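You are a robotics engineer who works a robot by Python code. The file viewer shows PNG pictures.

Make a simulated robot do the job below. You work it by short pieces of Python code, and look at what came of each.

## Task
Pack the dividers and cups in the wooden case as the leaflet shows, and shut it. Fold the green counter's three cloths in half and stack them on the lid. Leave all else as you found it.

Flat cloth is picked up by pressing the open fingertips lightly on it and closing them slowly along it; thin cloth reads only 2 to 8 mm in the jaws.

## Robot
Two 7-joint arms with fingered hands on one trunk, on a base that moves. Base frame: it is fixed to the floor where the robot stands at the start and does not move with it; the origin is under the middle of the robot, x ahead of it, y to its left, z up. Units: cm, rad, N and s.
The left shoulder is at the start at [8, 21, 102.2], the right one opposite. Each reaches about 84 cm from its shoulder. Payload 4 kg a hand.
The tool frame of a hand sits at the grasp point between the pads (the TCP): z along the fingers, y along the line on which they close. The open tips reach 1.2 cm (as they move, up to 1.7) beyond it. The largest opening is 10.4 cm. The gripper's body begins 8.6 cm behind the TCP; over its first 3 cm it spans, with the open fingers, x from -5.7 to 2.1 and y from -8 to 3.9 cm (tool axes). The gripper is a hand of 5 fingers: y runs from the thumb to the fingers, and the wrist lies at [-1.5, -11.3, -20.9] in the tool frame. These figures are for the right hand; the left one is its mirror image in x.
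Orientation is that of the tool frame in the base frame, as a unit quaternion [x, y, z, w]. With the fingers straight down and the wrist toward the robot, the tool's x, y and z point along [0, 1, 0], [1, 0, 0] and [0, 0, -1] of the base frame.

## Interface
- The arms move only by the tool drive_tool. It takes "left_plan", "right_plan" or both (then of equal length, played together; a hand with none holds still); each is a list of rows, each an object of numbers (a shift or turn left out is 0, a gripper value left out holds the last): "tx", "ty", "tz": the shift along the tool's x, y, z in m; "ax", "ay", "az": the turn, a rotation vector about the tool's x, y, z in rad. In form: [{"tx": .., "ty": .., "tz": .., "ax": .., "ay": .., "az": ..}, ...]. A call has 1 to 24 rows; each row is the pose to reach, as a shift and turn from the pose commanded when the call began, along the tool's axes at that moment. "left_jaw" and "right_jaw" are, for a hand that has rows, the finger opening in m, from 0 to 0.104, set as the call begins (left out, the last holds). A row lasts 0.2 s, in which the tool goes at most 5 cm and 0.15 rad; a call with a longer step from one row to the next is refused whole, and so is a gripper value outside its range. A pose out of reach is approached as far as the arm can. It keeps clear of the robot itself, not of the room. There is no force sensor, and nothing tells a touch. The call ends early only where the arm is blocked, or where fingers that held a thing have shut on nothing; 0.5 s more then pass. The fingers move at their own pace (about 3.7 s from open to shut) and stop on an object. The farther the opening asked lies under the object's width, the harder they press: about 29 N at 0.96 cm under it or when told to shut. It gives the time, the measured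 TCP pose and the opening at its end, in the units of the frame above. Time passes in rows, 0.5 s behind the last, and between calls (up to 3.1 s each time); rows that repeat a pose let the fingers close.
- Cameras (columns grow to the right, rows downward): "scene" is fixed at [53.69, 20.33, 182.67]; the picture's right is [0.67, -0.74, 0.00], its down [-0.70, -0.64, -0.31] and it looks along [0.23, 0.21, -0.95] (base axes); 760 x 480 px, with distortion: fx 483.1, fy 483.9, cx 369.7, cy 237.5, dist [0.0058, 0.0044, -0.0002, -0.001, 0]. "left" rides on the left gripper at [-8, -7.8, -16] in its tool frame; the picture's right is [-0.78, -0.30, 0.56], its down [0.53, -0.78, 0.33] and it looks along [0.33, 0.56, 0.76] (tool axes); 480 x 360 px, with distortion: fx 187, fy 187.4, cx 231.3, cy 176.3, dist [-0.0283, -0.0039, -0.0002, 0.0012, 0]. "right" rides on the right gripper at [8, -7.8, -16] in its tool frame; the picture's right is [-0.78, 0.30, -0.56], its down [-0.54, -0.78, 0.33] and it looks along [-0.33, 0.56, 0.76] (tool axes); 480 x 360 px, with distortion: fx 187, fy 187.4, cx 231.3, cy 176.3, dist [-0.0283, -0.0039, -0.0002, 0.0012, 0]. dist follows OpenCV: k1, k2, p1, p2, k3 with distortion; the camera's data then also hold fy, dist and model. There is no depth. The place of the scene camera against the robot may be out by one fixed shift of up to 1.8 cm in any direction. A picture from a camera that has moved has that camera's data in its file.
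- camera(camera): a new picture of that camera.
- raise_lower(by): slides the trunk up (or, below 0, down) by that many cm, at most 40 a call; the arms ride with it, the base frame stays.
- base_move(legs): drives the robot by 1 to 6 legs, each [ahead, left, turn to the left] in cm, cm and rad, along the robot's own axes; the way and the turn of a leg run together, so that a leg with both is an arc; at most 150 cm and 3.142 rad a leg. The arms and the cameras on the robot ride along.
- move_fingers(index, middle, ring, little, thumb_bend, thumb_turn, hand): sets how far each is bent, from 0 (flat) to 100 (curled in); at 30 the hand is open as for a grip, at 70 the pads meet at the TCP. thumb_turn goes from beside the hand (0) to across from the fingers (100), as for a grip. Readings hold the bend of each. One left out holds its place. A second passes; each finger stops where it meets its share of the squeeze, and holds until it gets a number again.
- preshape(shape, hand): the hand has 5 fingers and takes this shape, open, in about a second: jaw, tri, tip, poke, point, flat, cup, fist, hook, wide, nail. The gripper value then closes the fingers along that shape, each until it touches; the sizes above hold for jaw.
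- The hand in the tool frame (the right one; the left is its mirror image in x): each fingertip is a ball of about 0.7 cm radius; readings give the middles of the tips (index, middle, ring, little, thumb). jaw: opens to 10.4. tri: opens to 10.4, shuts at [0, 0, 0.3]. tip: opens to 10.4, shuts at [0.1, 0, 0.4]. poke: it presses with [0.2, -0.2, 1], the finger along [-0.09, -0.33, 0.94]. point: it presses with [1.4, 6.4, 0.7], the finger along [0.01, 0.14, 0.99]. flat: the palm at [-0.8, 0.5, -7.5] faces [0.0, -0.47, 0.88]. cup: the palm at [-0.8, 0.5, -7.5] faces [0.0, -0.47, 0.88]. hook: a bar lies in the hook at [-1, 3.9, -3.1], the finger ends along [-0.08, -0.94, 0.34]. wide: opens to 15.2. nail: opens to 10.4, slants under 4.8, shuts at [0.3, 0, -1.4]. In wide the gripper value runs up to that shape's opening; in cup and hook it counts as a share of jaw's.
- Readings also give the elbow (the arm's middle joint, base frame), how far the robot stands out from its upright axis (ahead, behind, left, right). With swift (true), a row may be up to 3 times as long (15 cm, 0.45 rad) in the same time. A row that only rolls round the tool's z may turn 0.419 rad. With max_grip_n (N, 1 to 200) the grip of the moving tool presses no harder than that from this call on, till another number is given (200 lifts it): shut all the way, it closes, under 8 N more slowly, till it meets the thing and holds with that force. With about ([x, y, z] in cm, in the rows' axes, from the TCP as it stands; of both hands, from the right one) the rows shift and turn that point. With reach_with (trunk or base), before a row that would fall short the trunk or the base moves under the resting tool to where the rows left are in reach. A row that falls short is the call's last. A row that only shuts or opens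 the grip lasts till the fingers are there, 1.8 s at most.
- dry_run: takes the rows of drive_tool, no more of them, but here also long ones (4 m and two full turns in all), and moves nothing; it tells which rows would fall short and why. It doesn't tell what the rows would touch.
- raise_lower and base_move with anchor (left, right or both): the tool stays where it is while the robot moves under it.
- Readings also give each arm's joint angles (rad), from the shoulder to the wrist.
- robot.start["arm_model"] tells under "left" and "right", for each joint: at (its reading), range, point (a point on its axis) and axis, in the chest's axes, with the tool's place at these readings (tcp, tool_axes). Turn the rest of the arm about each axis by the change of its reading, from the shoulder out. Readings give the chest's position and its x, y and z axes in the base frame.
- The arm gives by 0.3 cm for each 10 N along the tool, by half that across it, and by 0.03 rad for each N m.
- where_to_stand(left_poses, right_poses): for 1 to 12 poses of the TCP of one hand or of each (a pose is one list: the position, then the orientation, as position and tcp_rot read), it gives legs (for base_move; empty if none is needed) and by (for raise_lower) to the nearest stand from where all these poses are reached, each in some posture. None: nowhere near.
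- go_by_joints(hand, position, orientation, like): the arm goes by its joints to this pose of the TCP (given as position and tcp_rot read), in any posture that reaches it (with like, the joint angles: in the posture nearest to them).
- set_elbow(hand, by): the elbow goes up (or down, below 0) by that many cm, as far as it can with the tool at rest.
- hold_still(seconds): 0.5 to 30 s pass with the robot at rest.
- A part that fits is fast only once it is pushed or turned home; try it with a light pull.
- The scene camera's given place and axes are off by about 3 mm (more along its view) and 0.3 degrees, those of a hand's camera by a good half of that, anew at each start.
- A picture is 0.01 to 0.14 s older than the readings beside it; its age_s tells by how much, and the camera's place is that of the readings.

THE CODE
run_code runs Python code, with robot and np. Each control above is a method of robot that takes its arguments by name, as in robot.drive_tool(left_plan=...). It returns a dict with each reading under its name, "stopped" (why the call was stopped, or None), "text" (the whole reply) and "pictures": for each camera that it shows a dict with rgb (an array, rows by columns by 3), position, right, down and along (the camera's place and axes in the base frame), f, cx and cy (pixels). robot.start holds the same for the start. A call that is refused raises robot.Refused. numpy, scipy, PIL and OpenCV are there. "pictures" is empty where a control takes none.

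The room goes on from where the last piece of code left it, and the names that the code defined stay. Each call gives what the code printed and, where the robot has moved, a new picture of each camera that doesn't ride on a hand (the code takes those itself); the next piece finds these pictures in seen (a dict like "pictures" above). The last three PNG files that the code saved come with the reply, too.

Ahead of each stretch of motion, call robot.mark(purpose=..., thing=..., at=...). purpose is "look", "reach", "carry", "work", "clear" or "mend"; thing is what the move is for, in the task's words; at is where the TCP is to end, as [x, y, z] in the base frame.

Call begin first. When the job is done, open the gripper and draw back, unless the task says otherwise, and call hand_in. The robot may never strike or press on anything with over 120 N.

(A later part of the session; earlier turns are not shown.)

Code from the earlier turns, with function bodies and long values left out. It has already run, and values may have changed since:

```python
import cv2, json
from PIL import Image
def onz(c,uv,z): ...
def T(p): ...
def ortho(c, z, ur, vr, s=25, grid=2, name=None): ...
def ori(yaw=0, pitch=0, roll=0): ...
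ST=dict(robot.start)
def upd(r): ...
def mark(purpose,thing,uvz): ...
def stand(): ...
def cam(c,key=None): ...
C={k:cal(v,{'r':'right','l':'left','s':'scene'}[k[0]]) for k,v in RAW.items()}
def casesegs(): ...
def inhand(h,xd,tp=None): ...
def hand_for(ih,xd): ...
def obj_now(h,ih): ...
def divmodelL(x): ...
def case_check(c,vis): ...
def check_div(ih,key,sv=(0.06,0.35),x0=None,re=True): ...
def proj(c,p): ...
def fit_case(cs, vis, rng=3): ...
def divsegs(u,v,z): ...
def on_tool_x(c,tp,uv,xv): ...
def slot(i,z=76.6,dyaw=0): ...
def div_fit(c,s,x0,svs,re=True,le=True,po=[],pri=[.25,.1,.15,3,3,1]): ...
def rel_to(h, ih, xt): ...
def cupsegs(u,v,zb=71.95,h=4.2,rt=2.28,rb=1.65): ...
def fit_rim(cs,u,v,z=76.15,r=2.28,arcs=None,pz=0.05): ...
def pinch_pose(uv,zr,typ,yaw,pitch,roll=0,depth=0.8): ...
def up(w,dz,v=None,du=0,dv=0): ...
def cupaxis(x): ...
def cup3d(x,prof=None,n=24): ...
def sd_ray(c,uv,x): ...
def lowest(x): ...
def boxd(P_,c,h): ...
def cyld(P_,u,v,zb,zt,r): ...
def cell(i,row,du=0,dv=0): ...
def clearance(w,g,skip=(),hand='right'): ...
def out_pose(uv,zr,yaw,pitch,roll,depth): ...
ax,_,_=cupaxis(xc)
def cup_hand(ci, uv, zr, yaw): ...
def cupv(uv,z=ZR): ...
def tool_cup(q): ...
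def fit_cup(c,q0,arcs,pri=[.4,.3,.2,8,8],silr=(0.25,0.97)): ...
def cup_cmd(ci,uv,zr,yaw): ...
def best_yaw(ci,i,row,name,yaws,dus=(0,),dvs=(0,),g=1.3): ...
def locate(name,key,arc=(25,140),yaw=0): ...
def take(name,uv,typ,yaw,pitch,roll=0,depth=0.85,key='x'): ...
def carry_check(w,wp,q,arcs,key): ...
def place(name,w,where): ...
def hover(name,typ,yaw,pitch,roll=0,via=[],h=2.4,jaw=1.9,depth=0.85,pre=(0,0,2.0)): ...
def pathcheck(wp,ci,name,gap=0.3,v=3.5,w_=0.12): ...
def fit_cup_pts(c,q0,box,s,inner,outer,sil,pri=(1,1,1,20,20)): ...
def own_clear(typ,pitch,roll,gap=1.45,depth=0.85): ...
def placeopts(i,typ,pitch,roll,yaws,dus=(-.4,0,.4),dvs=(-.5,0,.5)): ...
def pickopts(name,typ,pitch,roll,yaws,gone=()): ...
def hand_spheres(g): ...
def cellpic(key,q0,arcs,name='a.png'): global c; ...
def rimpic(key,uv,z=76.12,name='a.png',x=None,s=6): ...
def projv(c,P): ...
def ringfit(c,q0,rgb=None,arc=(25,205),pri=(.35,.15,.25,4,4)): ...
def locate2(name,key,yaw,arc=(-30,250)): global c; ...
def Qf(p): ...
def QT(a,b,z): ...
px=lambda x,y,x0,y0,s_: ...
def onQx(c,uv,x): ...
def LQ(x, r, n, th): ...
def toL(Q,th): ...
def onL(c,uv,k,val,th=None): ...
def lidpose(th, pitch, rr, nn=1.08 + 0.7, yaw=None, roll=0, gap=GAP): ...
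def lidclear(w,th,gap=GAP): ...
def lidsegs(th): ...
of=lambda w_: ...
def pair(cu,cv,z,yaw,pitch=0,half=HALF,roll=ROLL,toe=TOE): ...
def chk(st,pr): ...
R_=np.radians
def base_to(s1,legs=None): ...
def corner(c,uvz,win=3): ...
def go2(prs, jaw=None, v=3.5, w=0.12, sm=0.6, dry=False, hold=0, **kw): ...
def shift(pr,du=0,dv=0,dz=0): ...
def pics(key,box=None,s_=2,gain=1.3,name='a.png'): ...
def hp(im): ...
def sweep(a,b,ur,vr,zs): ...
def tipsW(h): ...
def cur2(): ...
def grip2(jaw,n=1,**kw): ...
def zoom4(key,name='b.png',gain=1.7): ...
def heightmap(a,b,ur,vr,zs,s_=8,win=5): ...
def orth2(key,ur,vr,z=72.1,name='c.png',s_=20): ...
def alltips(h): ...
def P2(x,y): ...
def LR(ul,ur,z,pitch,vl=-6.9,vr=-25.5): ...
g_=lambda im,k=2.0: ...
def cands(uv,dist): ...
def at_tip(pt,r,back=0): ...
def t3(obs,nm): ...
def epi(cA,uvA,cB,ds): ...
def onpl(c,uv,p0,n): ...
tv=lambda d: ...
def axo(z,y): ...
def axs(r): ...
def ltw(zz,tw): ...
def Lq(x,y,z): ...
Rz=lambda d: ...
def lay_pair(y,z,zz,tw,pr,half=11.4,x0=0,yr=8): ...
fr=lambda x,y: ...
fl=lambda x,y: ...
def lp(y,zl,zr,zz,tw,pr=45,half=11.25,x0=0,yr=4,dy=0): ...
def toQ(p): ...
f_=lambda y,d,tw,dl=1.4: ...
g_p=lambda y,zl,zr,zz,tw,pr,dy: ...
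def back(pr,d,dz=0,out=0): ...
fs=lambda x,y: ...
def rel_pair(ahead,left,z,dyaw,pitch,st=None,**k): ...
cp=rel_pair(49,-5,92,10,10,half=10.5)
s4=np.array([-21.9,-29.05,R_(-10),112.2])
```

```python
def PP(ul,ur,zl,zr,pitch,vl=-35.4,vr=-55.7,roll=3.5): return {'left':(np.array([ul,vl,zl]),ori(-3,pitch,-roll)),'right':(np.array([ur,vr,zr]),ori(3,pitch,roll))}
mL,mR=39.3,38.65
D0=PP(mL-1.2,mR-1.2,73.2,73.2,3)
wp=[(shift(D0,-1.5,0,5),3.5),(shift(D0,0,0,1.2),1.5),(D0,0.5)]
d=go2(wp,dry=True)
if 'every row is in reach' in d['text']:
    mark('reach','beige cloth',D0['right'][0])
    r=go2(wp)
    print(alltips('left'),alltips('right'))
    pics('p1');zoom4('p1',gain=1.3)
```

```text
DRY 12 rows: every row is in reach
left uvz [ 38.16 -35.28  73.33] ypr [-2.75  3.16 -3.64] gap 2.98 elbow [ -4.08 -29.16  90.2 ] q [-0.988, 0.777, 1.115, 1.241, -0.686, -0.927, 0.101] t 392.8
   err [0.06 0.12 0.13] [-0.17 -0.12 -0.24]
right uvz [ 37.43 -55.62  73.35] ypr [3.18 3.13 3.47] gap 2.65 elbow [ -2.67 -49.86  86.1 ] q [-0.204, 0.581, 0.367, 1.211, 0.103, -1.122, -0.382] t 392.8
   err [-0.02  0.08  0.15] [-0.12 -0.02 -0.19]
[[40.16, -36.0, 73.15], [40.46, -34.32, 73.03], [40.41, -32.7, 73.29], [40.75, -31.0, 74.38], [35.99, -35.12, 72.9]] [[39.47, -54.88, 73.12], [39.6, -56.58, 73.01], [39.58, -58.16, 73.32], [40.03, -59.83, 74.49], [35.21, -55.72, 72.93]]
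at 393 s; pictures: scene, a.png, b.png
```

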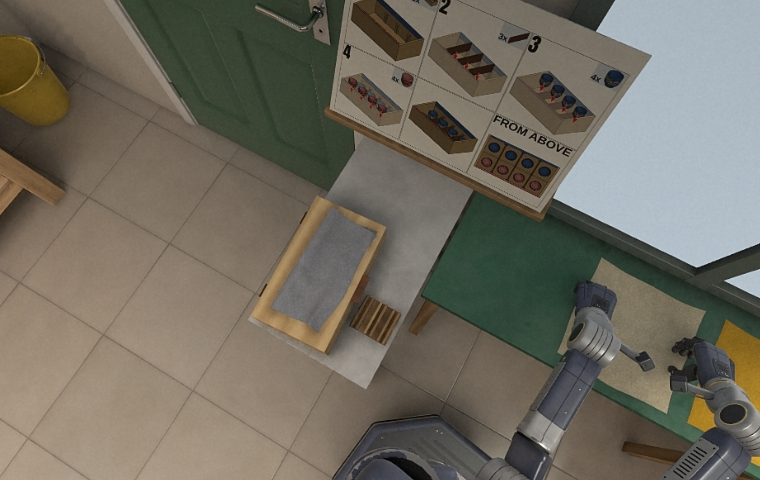

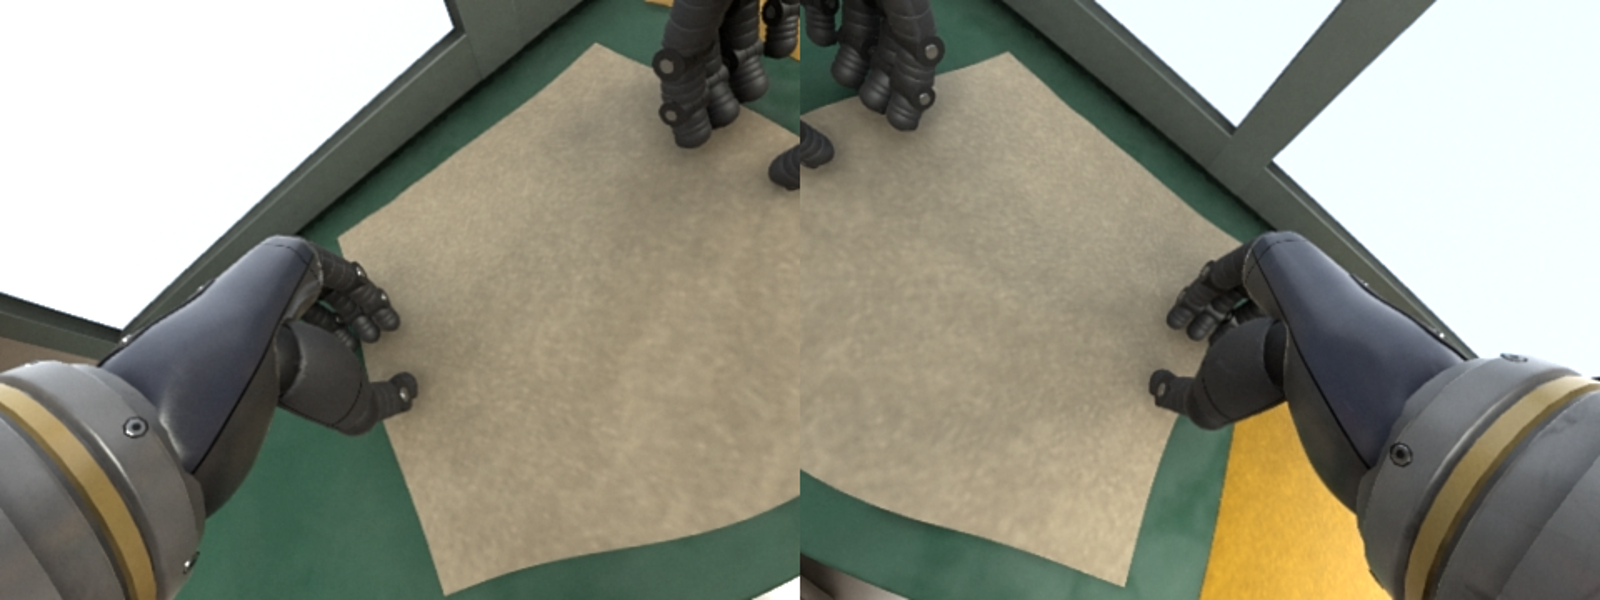

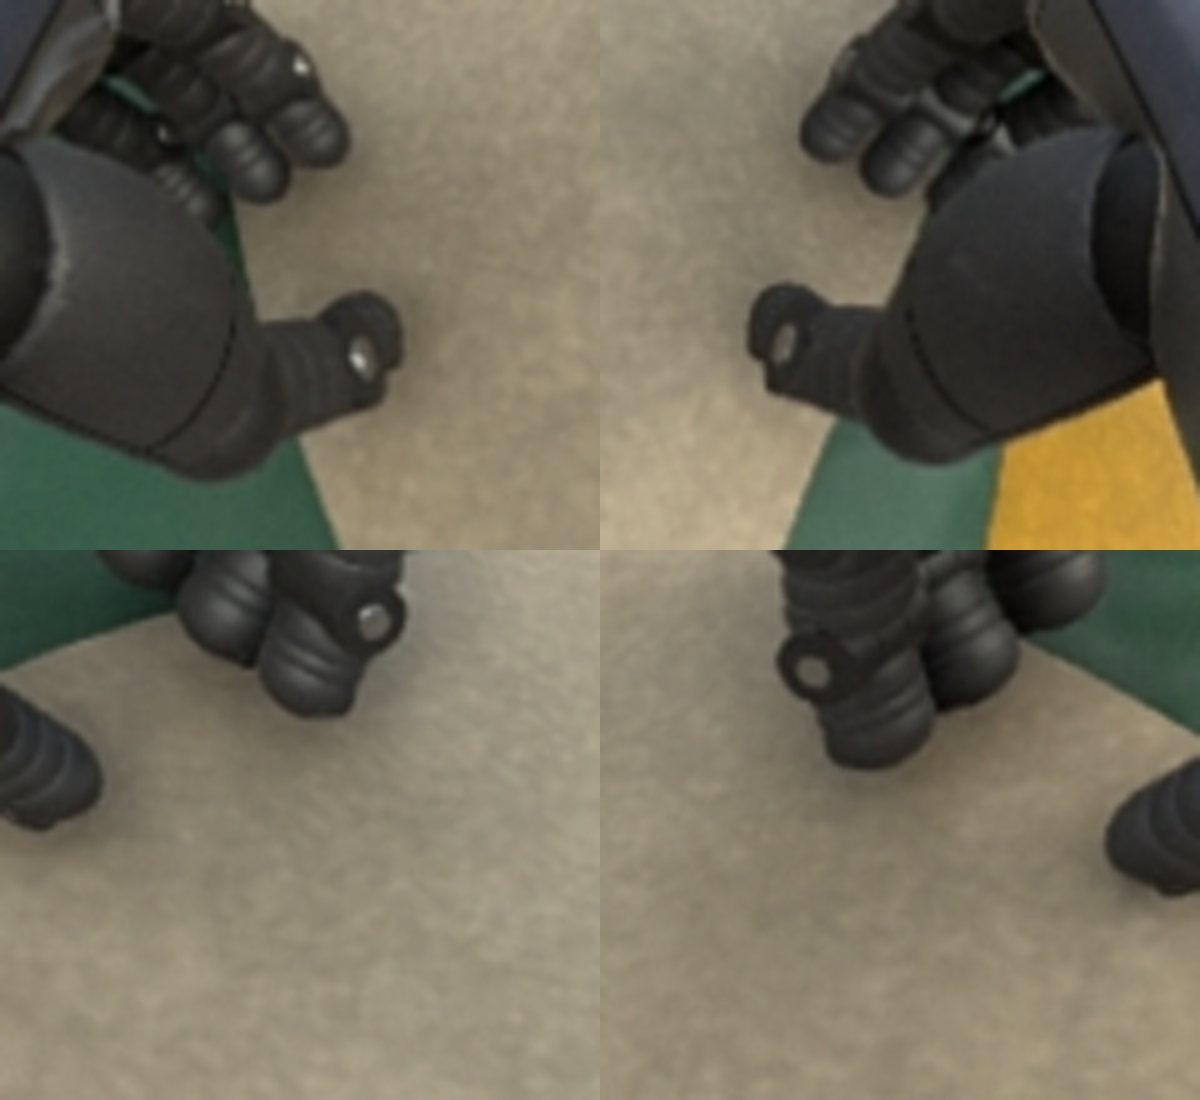

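```python
D1=shift(D0,2.3,0,0)
mark('work','beige cloth',D1['right'][0])
r=go2([(D1,0.45)])
print(alltips('left'),alltips('right'))
pics('p2');zoom4('p2',gain=1.3);orth2('p2',(22,56),(-62,-30),72.1,'c.png',24)
```

```text
left uvz [ 40.43 -35.29  73.35] ypr [-2.76  3.   -3.62] gap 2.77 elbow [ -1.87 -29.39  91.2 ] q [-0.901, 0.827, 1.086, 1.141, -0.709, -0.899, 0.094] t 395.4
   err [0.03 0.11 0.15] [-0.01 -0.11 -0.24]
right uvz [ 39.84 -55.75  73.32] ypr [3.18 3.13 3.47] gap 2.58 elbow [ -0.58 -50.16  87.3 ] q [-0.183, 0.661, 0.358, 1.089, 0.089, -1.077, -0.387] t 395.4
   err [ 0.09 -0.05  0.12] [-0.12 -0.02 -0.19]
[[42.43, -36.01, 73.17], [42.73, -34.33, 73.04], [42.68, -32.71, 73.3], [43.02, -31.01, 74.39], [38.33, -35.31, 72.86]] [[41.88, -55.02, 73.09], [42.01, -56.72, 72.98], [41.99, -58.29, 73.29], [42.44, -59.97, 74.46], [37.84, -55.8, 72.86]]
at 395 s; pictures: scene, a.png, b.png, c.png
```

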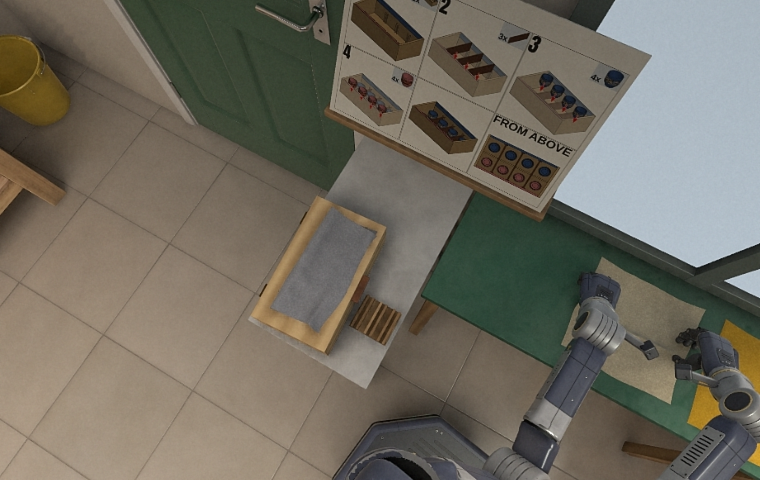

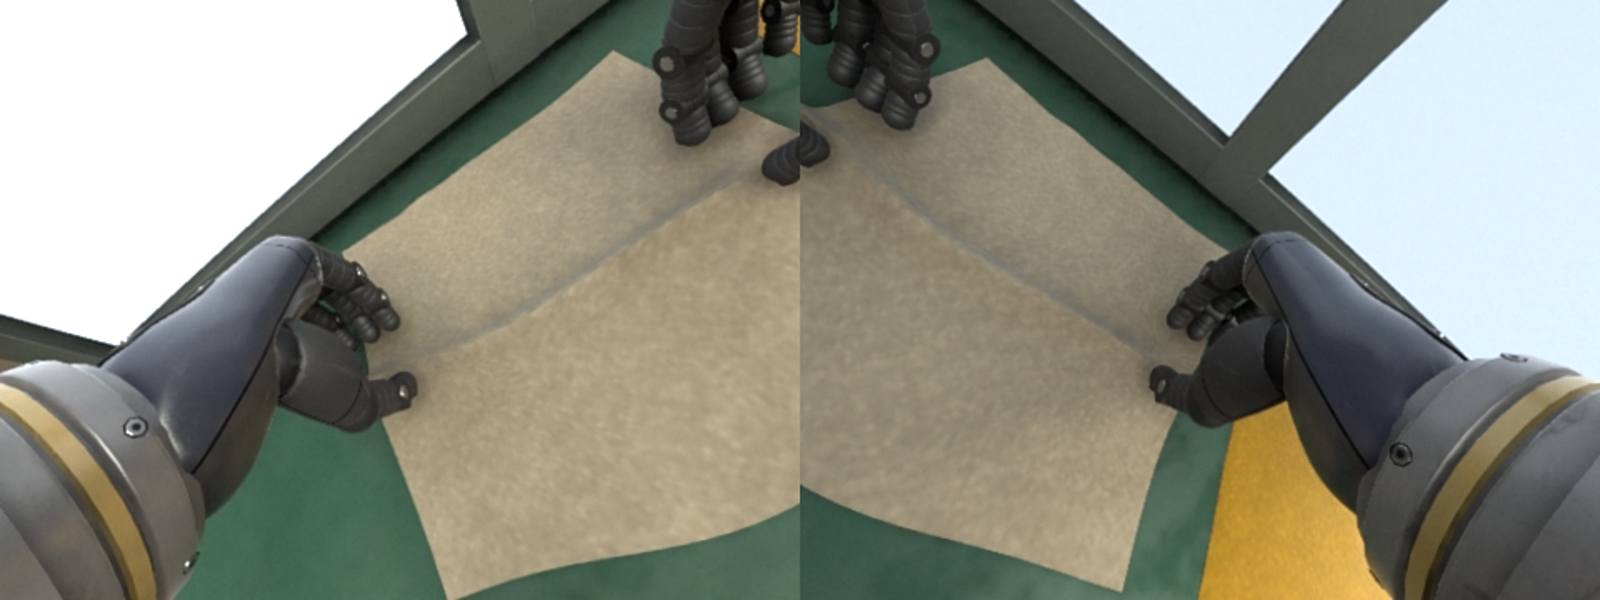

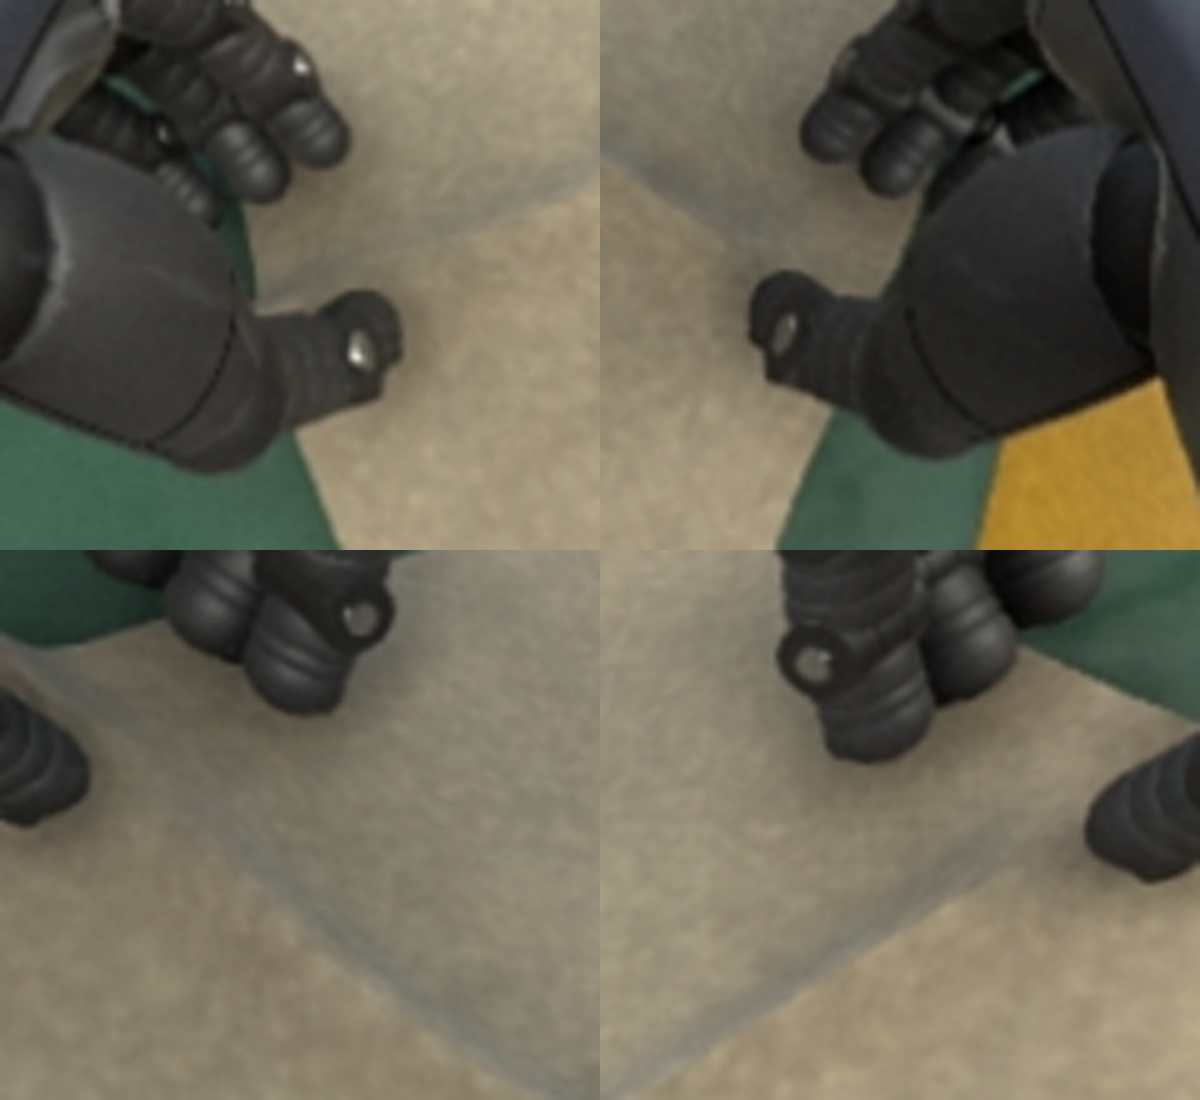

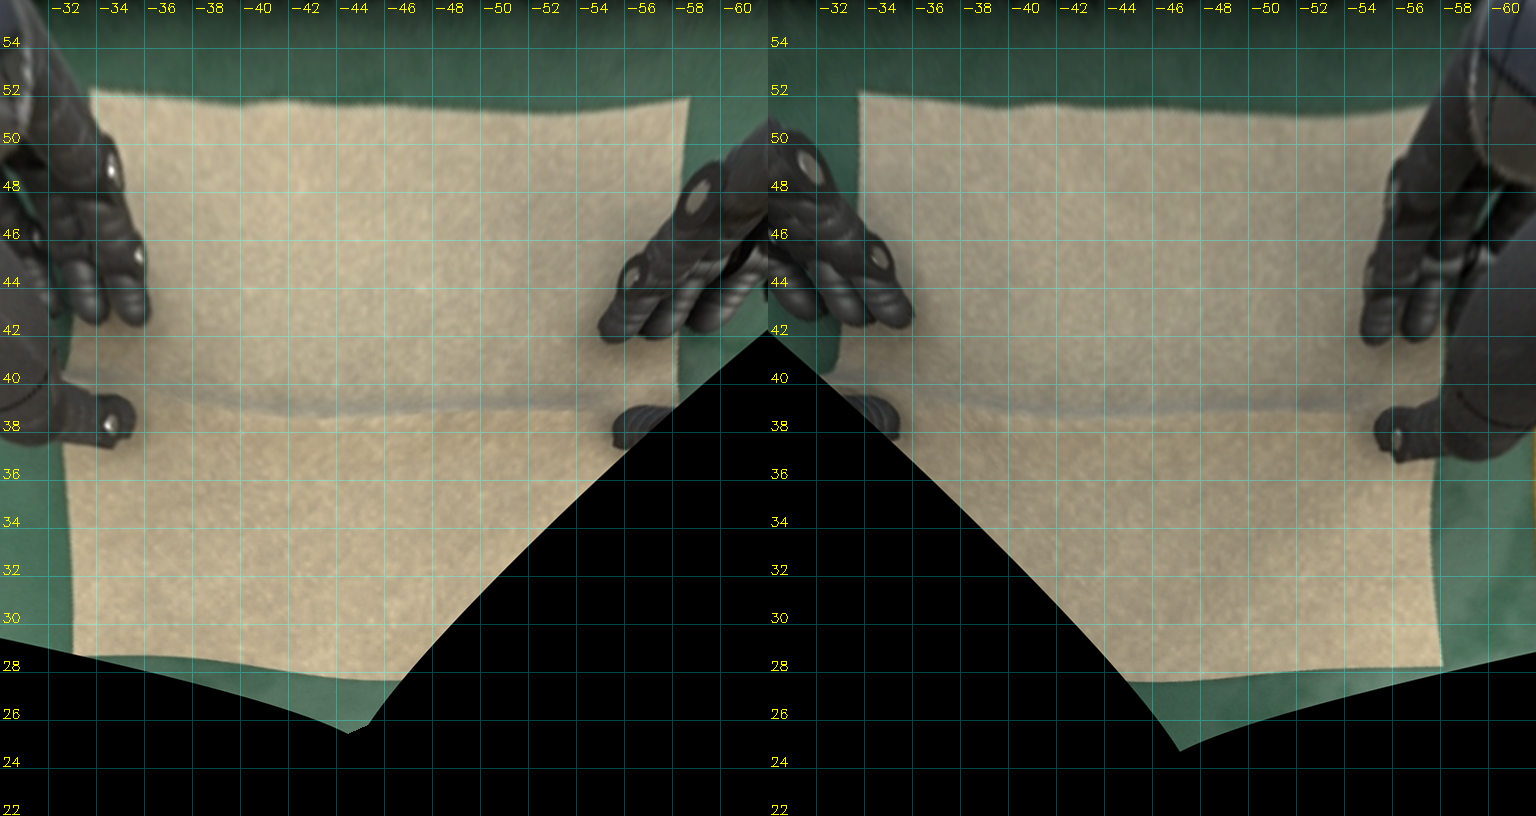

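```python
D2=PP(mL+1.1,mR+1.1,73.2,73.2,0)
r=go2([D2])
print(alltips('left'),alltips('right'))
r=grip2(0,2,max_grip_n=9)
print(alltips('left'),alltips('right'),ST['left_bend'],ST['right_bend'])
pics('p3');zoom4('p3',gain=1.3);orth2('p3',(22,56),(-62,-30),72.1,'c.png',24)
```

```text
left uvz [ 40.46 -35.27  73.25] ypr [-2.85  0.17 -3.44] gap 2.86 elbow [ -0.99 -29.6   91.9 ] q [-0.869, 0.859, 1.082, 1.108, -0.723, -0.944, 0.086] t 396.5
   err [0.06 0.13 0.05] [-0.18  0.06 -0.14]
right uvz [ 39.83 -55.74  73.28] ypr [3.01 0.26 3.48] gap 2.72 elbow [  0.22 -50.25  87.9 ] q [-0.18, 0.695, 0.349, 1.056, 0.056, -1.119, -0.365] t 396.5
   err [ 0.08 -0.04  0.08] [-0.26 -0.02 -0.03]
[[42.44, -36.0, 72.96], [42.61, -34.35, 72.75], [42.7, -32.69, 73.11], [43.1, -31.0, 74.19], [38.34, -35.29, 72.86]] [[41.85, -55.01, 72.95], [42.07, -56.73, 72.82], [41.96, -58.29, 73.15], [42.47, -59.96, 74.3], [37.42, -55.89, 72.95]]
left uvz [ 40.4  -35.35  73.24] ypr [-2.94  0.08 -3.51] gap 0.0 elbow [ -0.89 -29.62  91.9 ] q [-0.867, 0.86, 1.08, 1.105, -0.724, -0.944, 0.087] t 398.4
   err [-0.    0.05  0.04] [-0.09 -0.01 -0.06]
right uvz [ 39.76 -55.7   73.24] ypr [3.02 0.19 3.58] gap 0.06 elbow [  0.22 -50.25  87.9 ] q [-0.178, 0.696, 0.349, 1.052, 0.056, -1.119, -0.365] t 398.4
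   err [ 0.01 -0.    0.04] [-0.19  0.08 -0.03]
[[40.7, -36.0, 72.91], [41.51, -34.31, 72.82], [40.85, -32.54, 73.03], [41.04, -31.14, 74.19], [40.09, -35.18, 72.98]] [[39.81, -54.95, 72.93], [41.09, -56.76, 72.84], [40.08, -58.37, 73.07], [40.46, -59.95, 74.2], [39.31, -55.91, 73.01]] [71.0, 68.0, 71.0, 71.0, 70.0, 100.0] [71.0, 66.0, 71.0, 71.0, 70.0, 100.0]
at 399 s; pictures: scene, a.png, b.png, c.png
```

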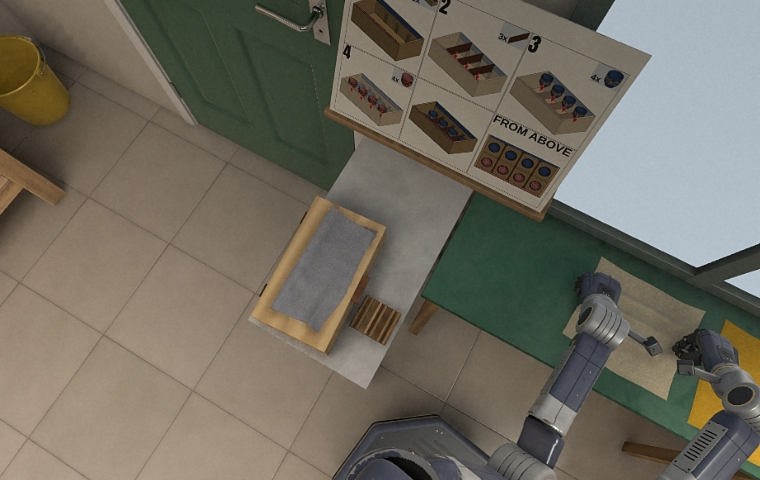

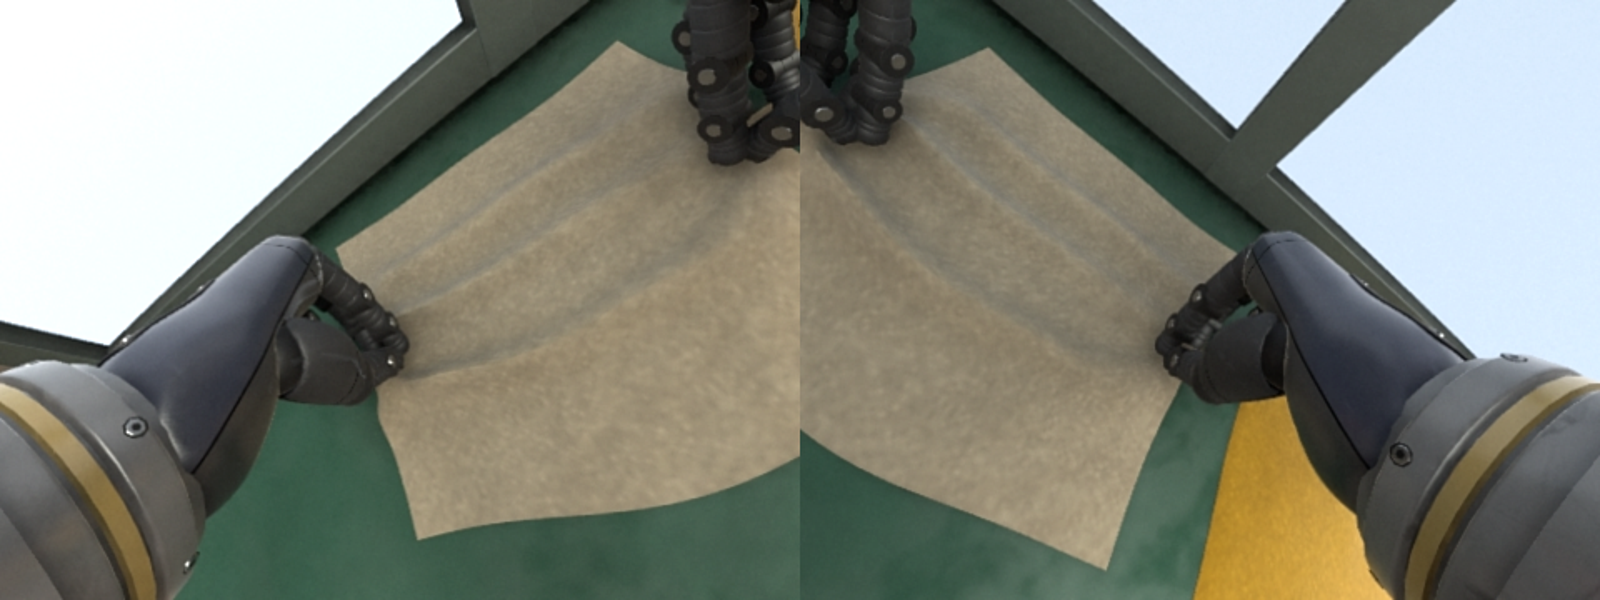

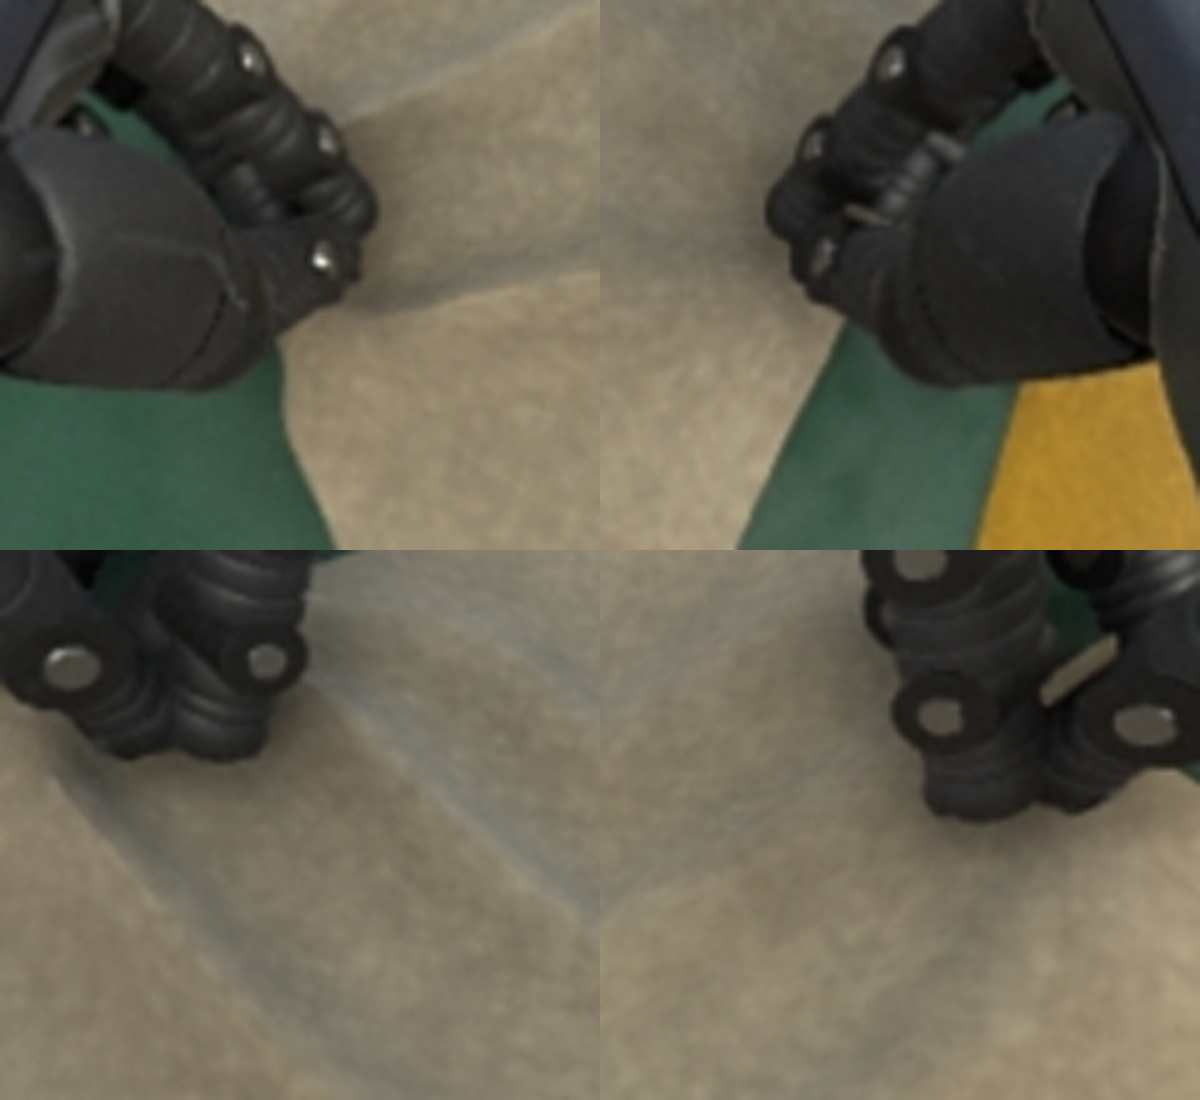

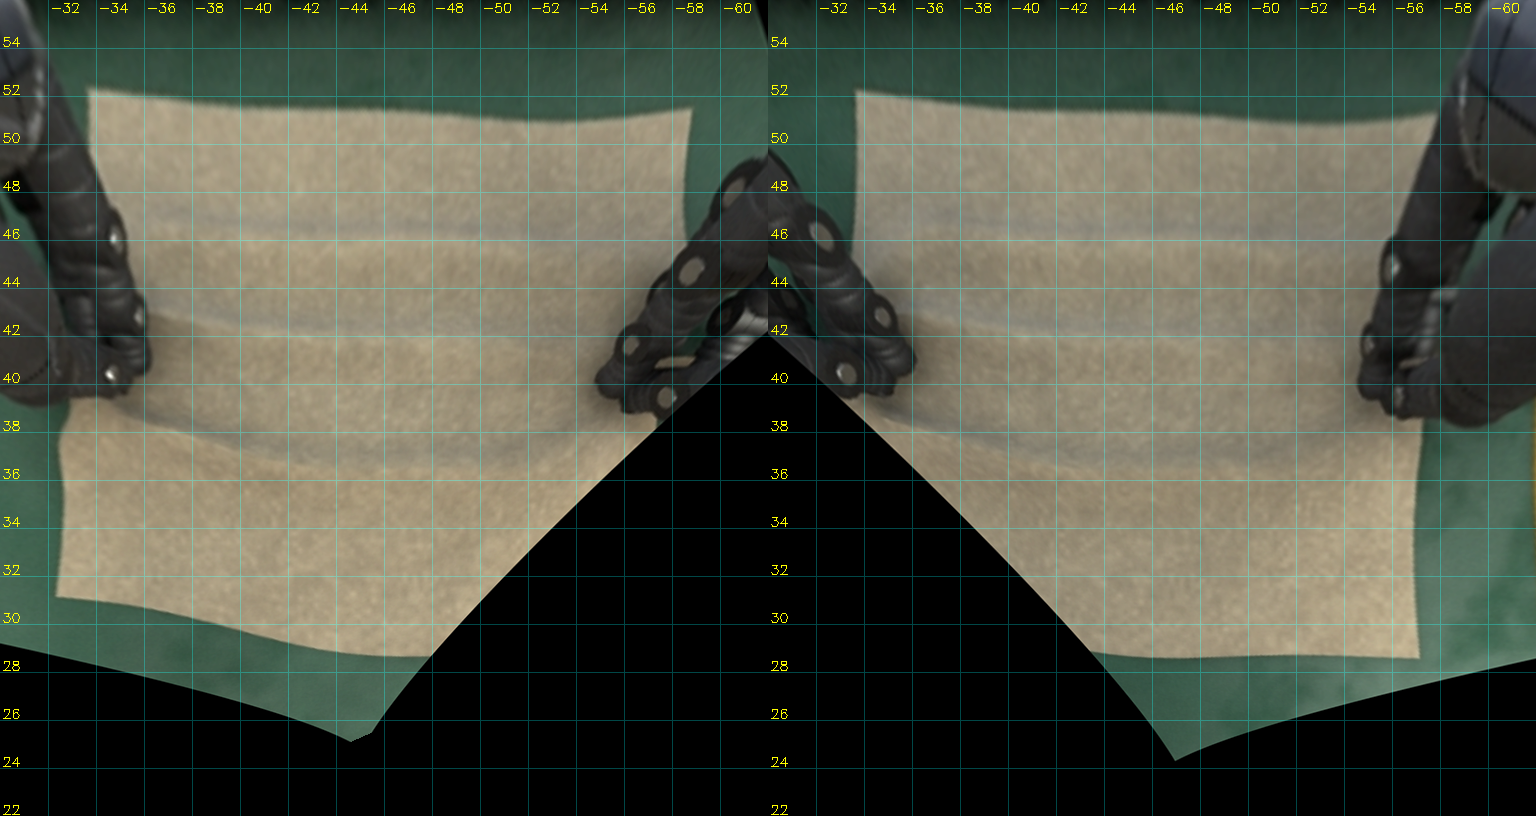

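```python
import matplotlib
matplotlib.use('Agg')
import matplotlib.pyplot as plt
zs=np.arange(71.7,74.6,0.06)
fig,ax=plt.subplots(2,2,figsize=(14,12))
for i,k in enumerate(['p2','p3']):
    Hm,Q=heightmap(C['l'+k],C['r'+k],(30,51),(-57,-34),zs,8,3.5)
    im=ax[0,i].imshow(np.where(Q>0.3,Hm,np.nan),extent=(-34,-57,30,51),vmin=71.8,vmax=74,cmap='turbo');ax[0,i].set_title(k)
    us=np.arange(51,30,-1/8)
    for v0 in (-38,-42,-46,-50,-53):
        j=int((-34-v0)*8);ax[1,i].plot(us[:Hm.shape[0]],np.median(Hm[:,j-6:j+6],1),label=str(v0))
    ax[1,i].legend();ax[1,i].grid()
plt.tight_layout();plt.savefig('a.png',dpi=90)
```

```text
Traceback (most recent call last):
  File "code191", line 2, in <module>
    import matplotlib
ModuleNotFoundError: No module named 'matplotlib'
at 399 s; pictures: none, as the robot has not moved
```

```python
def hm_show(keys,ur=(30,51),vr=(-57,-34),name='a.png',vs=(-38,-42,-46,-50,-53),zr=(71.7,74.8)):
    zs=np.arange(zr[0],zr[1],0.06);cols=[]
    for k in keys:
        Hm,Q=heightmap(C['l'+k],C['r'+k],ur,vr,zs,8,3.0)
        im=cv2.applyColorMap(np.clip((Hm-zr[0])/(zr[1]-zr[0])*255,0,255).astype('u1'),cv2.COLORMAP_TURBO)[...,::-1].copy();im[Q<0.25]=0
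        im=cv2.resize(im,None,fx=3.5,fy=3.5,interpolation=cv2.INTER_NEAREST)
        for u in range(int(ur[0]),int(ur[1]),2): cv2.putText(im,str(u),(0,int((ur[1]-u)*28)+4),0,0.45,(255,255,255),1)
        for v in range(int(vr[0])+1,int(vr[1]),2): cv2.putText(im,str(-v),(int((vr[1]-v)*28)-8,12),0,0.45,(255,255,255),1)
        Wd=im.shape[1];pl=np.full((100*len(vs),Wd,3),255,'u1');sc=Wd/(ur[1]-ur[0])
        for u in range(int(ur[0]),int(ur[1]),2): cv2.line(pl,(int((u-ur[0])*sc),0),(int((u-ur[0])*sc),pl.shape[0]),(210,210,210),1);cv2.putText(pl,str(u),(int((u-ur[0])*sc),12),0,0.4,(0,0,0),1)
        for i,v0 in enumerate(vs):
            j=int((vr[1]-v0)*8);h=np.median(Hm[:,max(j-5,0):j+5],1);us=ur[1]-np.arange(len(h))/8
            cv2.line(pl,(0,100*i+90),(Wd,100*i+90),(200,200,255),1)
            cv2.polylines(pl,[np.c_[(us-ur[0])*sc,100*i+90-(h-72.1)*sc].astype('i4')],False,(200,0,0),2);cv2.putText(pl,str(v0),(2,100*i+40),0,0.5,(0,0,0),1)
        cols.append(np.vstack([im,pl]))
    Image.fromarray(np.hstack(cols)).save(name)
hm_show(['p2','p3'])
```

```text
at 399 s; pictures: a.png
```

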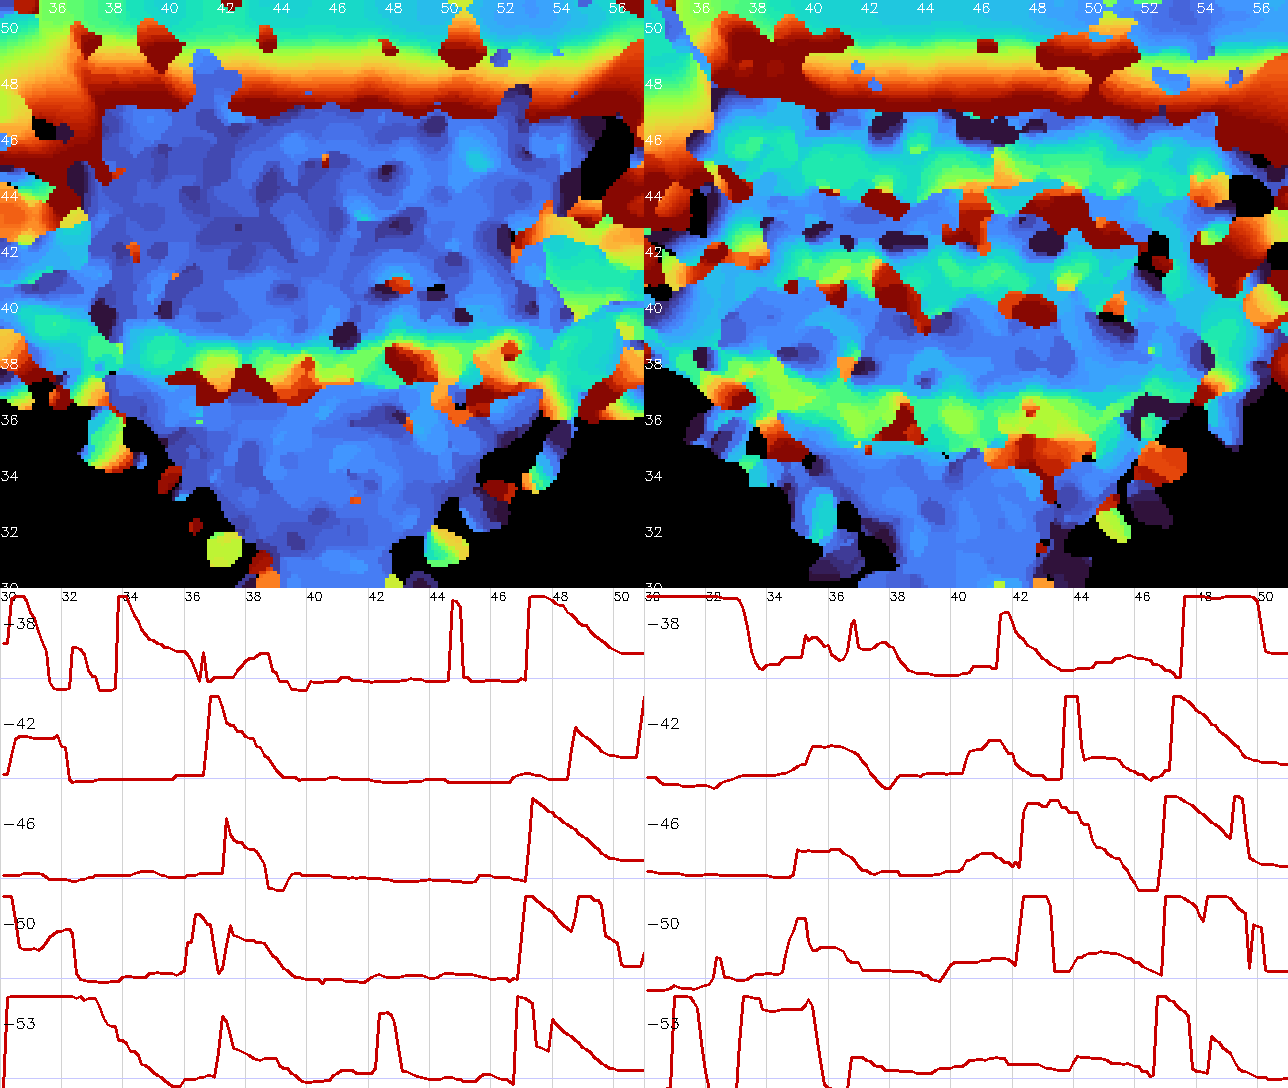

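```python
D3=shift(D2,0,0,3)
mark('carry','beige cloth',D3['right'][0])
r=go2([(shift(D2,0,0,1),0.4),(D3,0.7)])
print(alltips('left'),alltips('right'),ST['left_bend'],ST['right_bend'])
pics('p4');zoom4('p4',gain=1.3);orth2('p4',(22,56),(-62,-30),72.1,'c.png',24)
```

```text
left uvz [ 40.39 -35.31  76.21] ypr [-2.94  0.17 -3.43] gap 0.0 elbow [ -0.84 -30.25  92.6 ] q [-0.88, 0.892, 1.061, 1.169, -0.73, -1.021, 0.065] t 400.3
   err [-0.01  0.09  0.01] [-0.17  0.07 -0.05]
right uvz [ 39.79 -55.77  76.19] ypr [3.01 0.26 3.48] gap 0.03 elbow [  0.85 -50.19  88.4 ] q [-0.18, 0.721, 0.34, 1.114, 0.044, -1.203, -0.347] t 400.3
   err [ 0.04 -0.07 -0.01] [-0.26 -0.02 -0.03]
[[40.79, -35.99, 75.85], [41.48, -34.33, 75.82], [40.84, -32.49, 76.0], [41.03, -31.1, 77.17], [40.14, -35.08, 75.96]] [[39.73, -55.2, 75.94], [41.12, -56.83, 75.8], [40.11, -58.44, 76.03], [40.46, -60.11, 77.14], [39.73, -56.08, 76.03]] [70.0, 68.0, 71.0, 71.0, 70.0, 100.0] [71.0, 66.0, 71.0, 71.0, 71.0, 100.0]
at 400 s; pictures: scene, a.png, b.png, c.png
```

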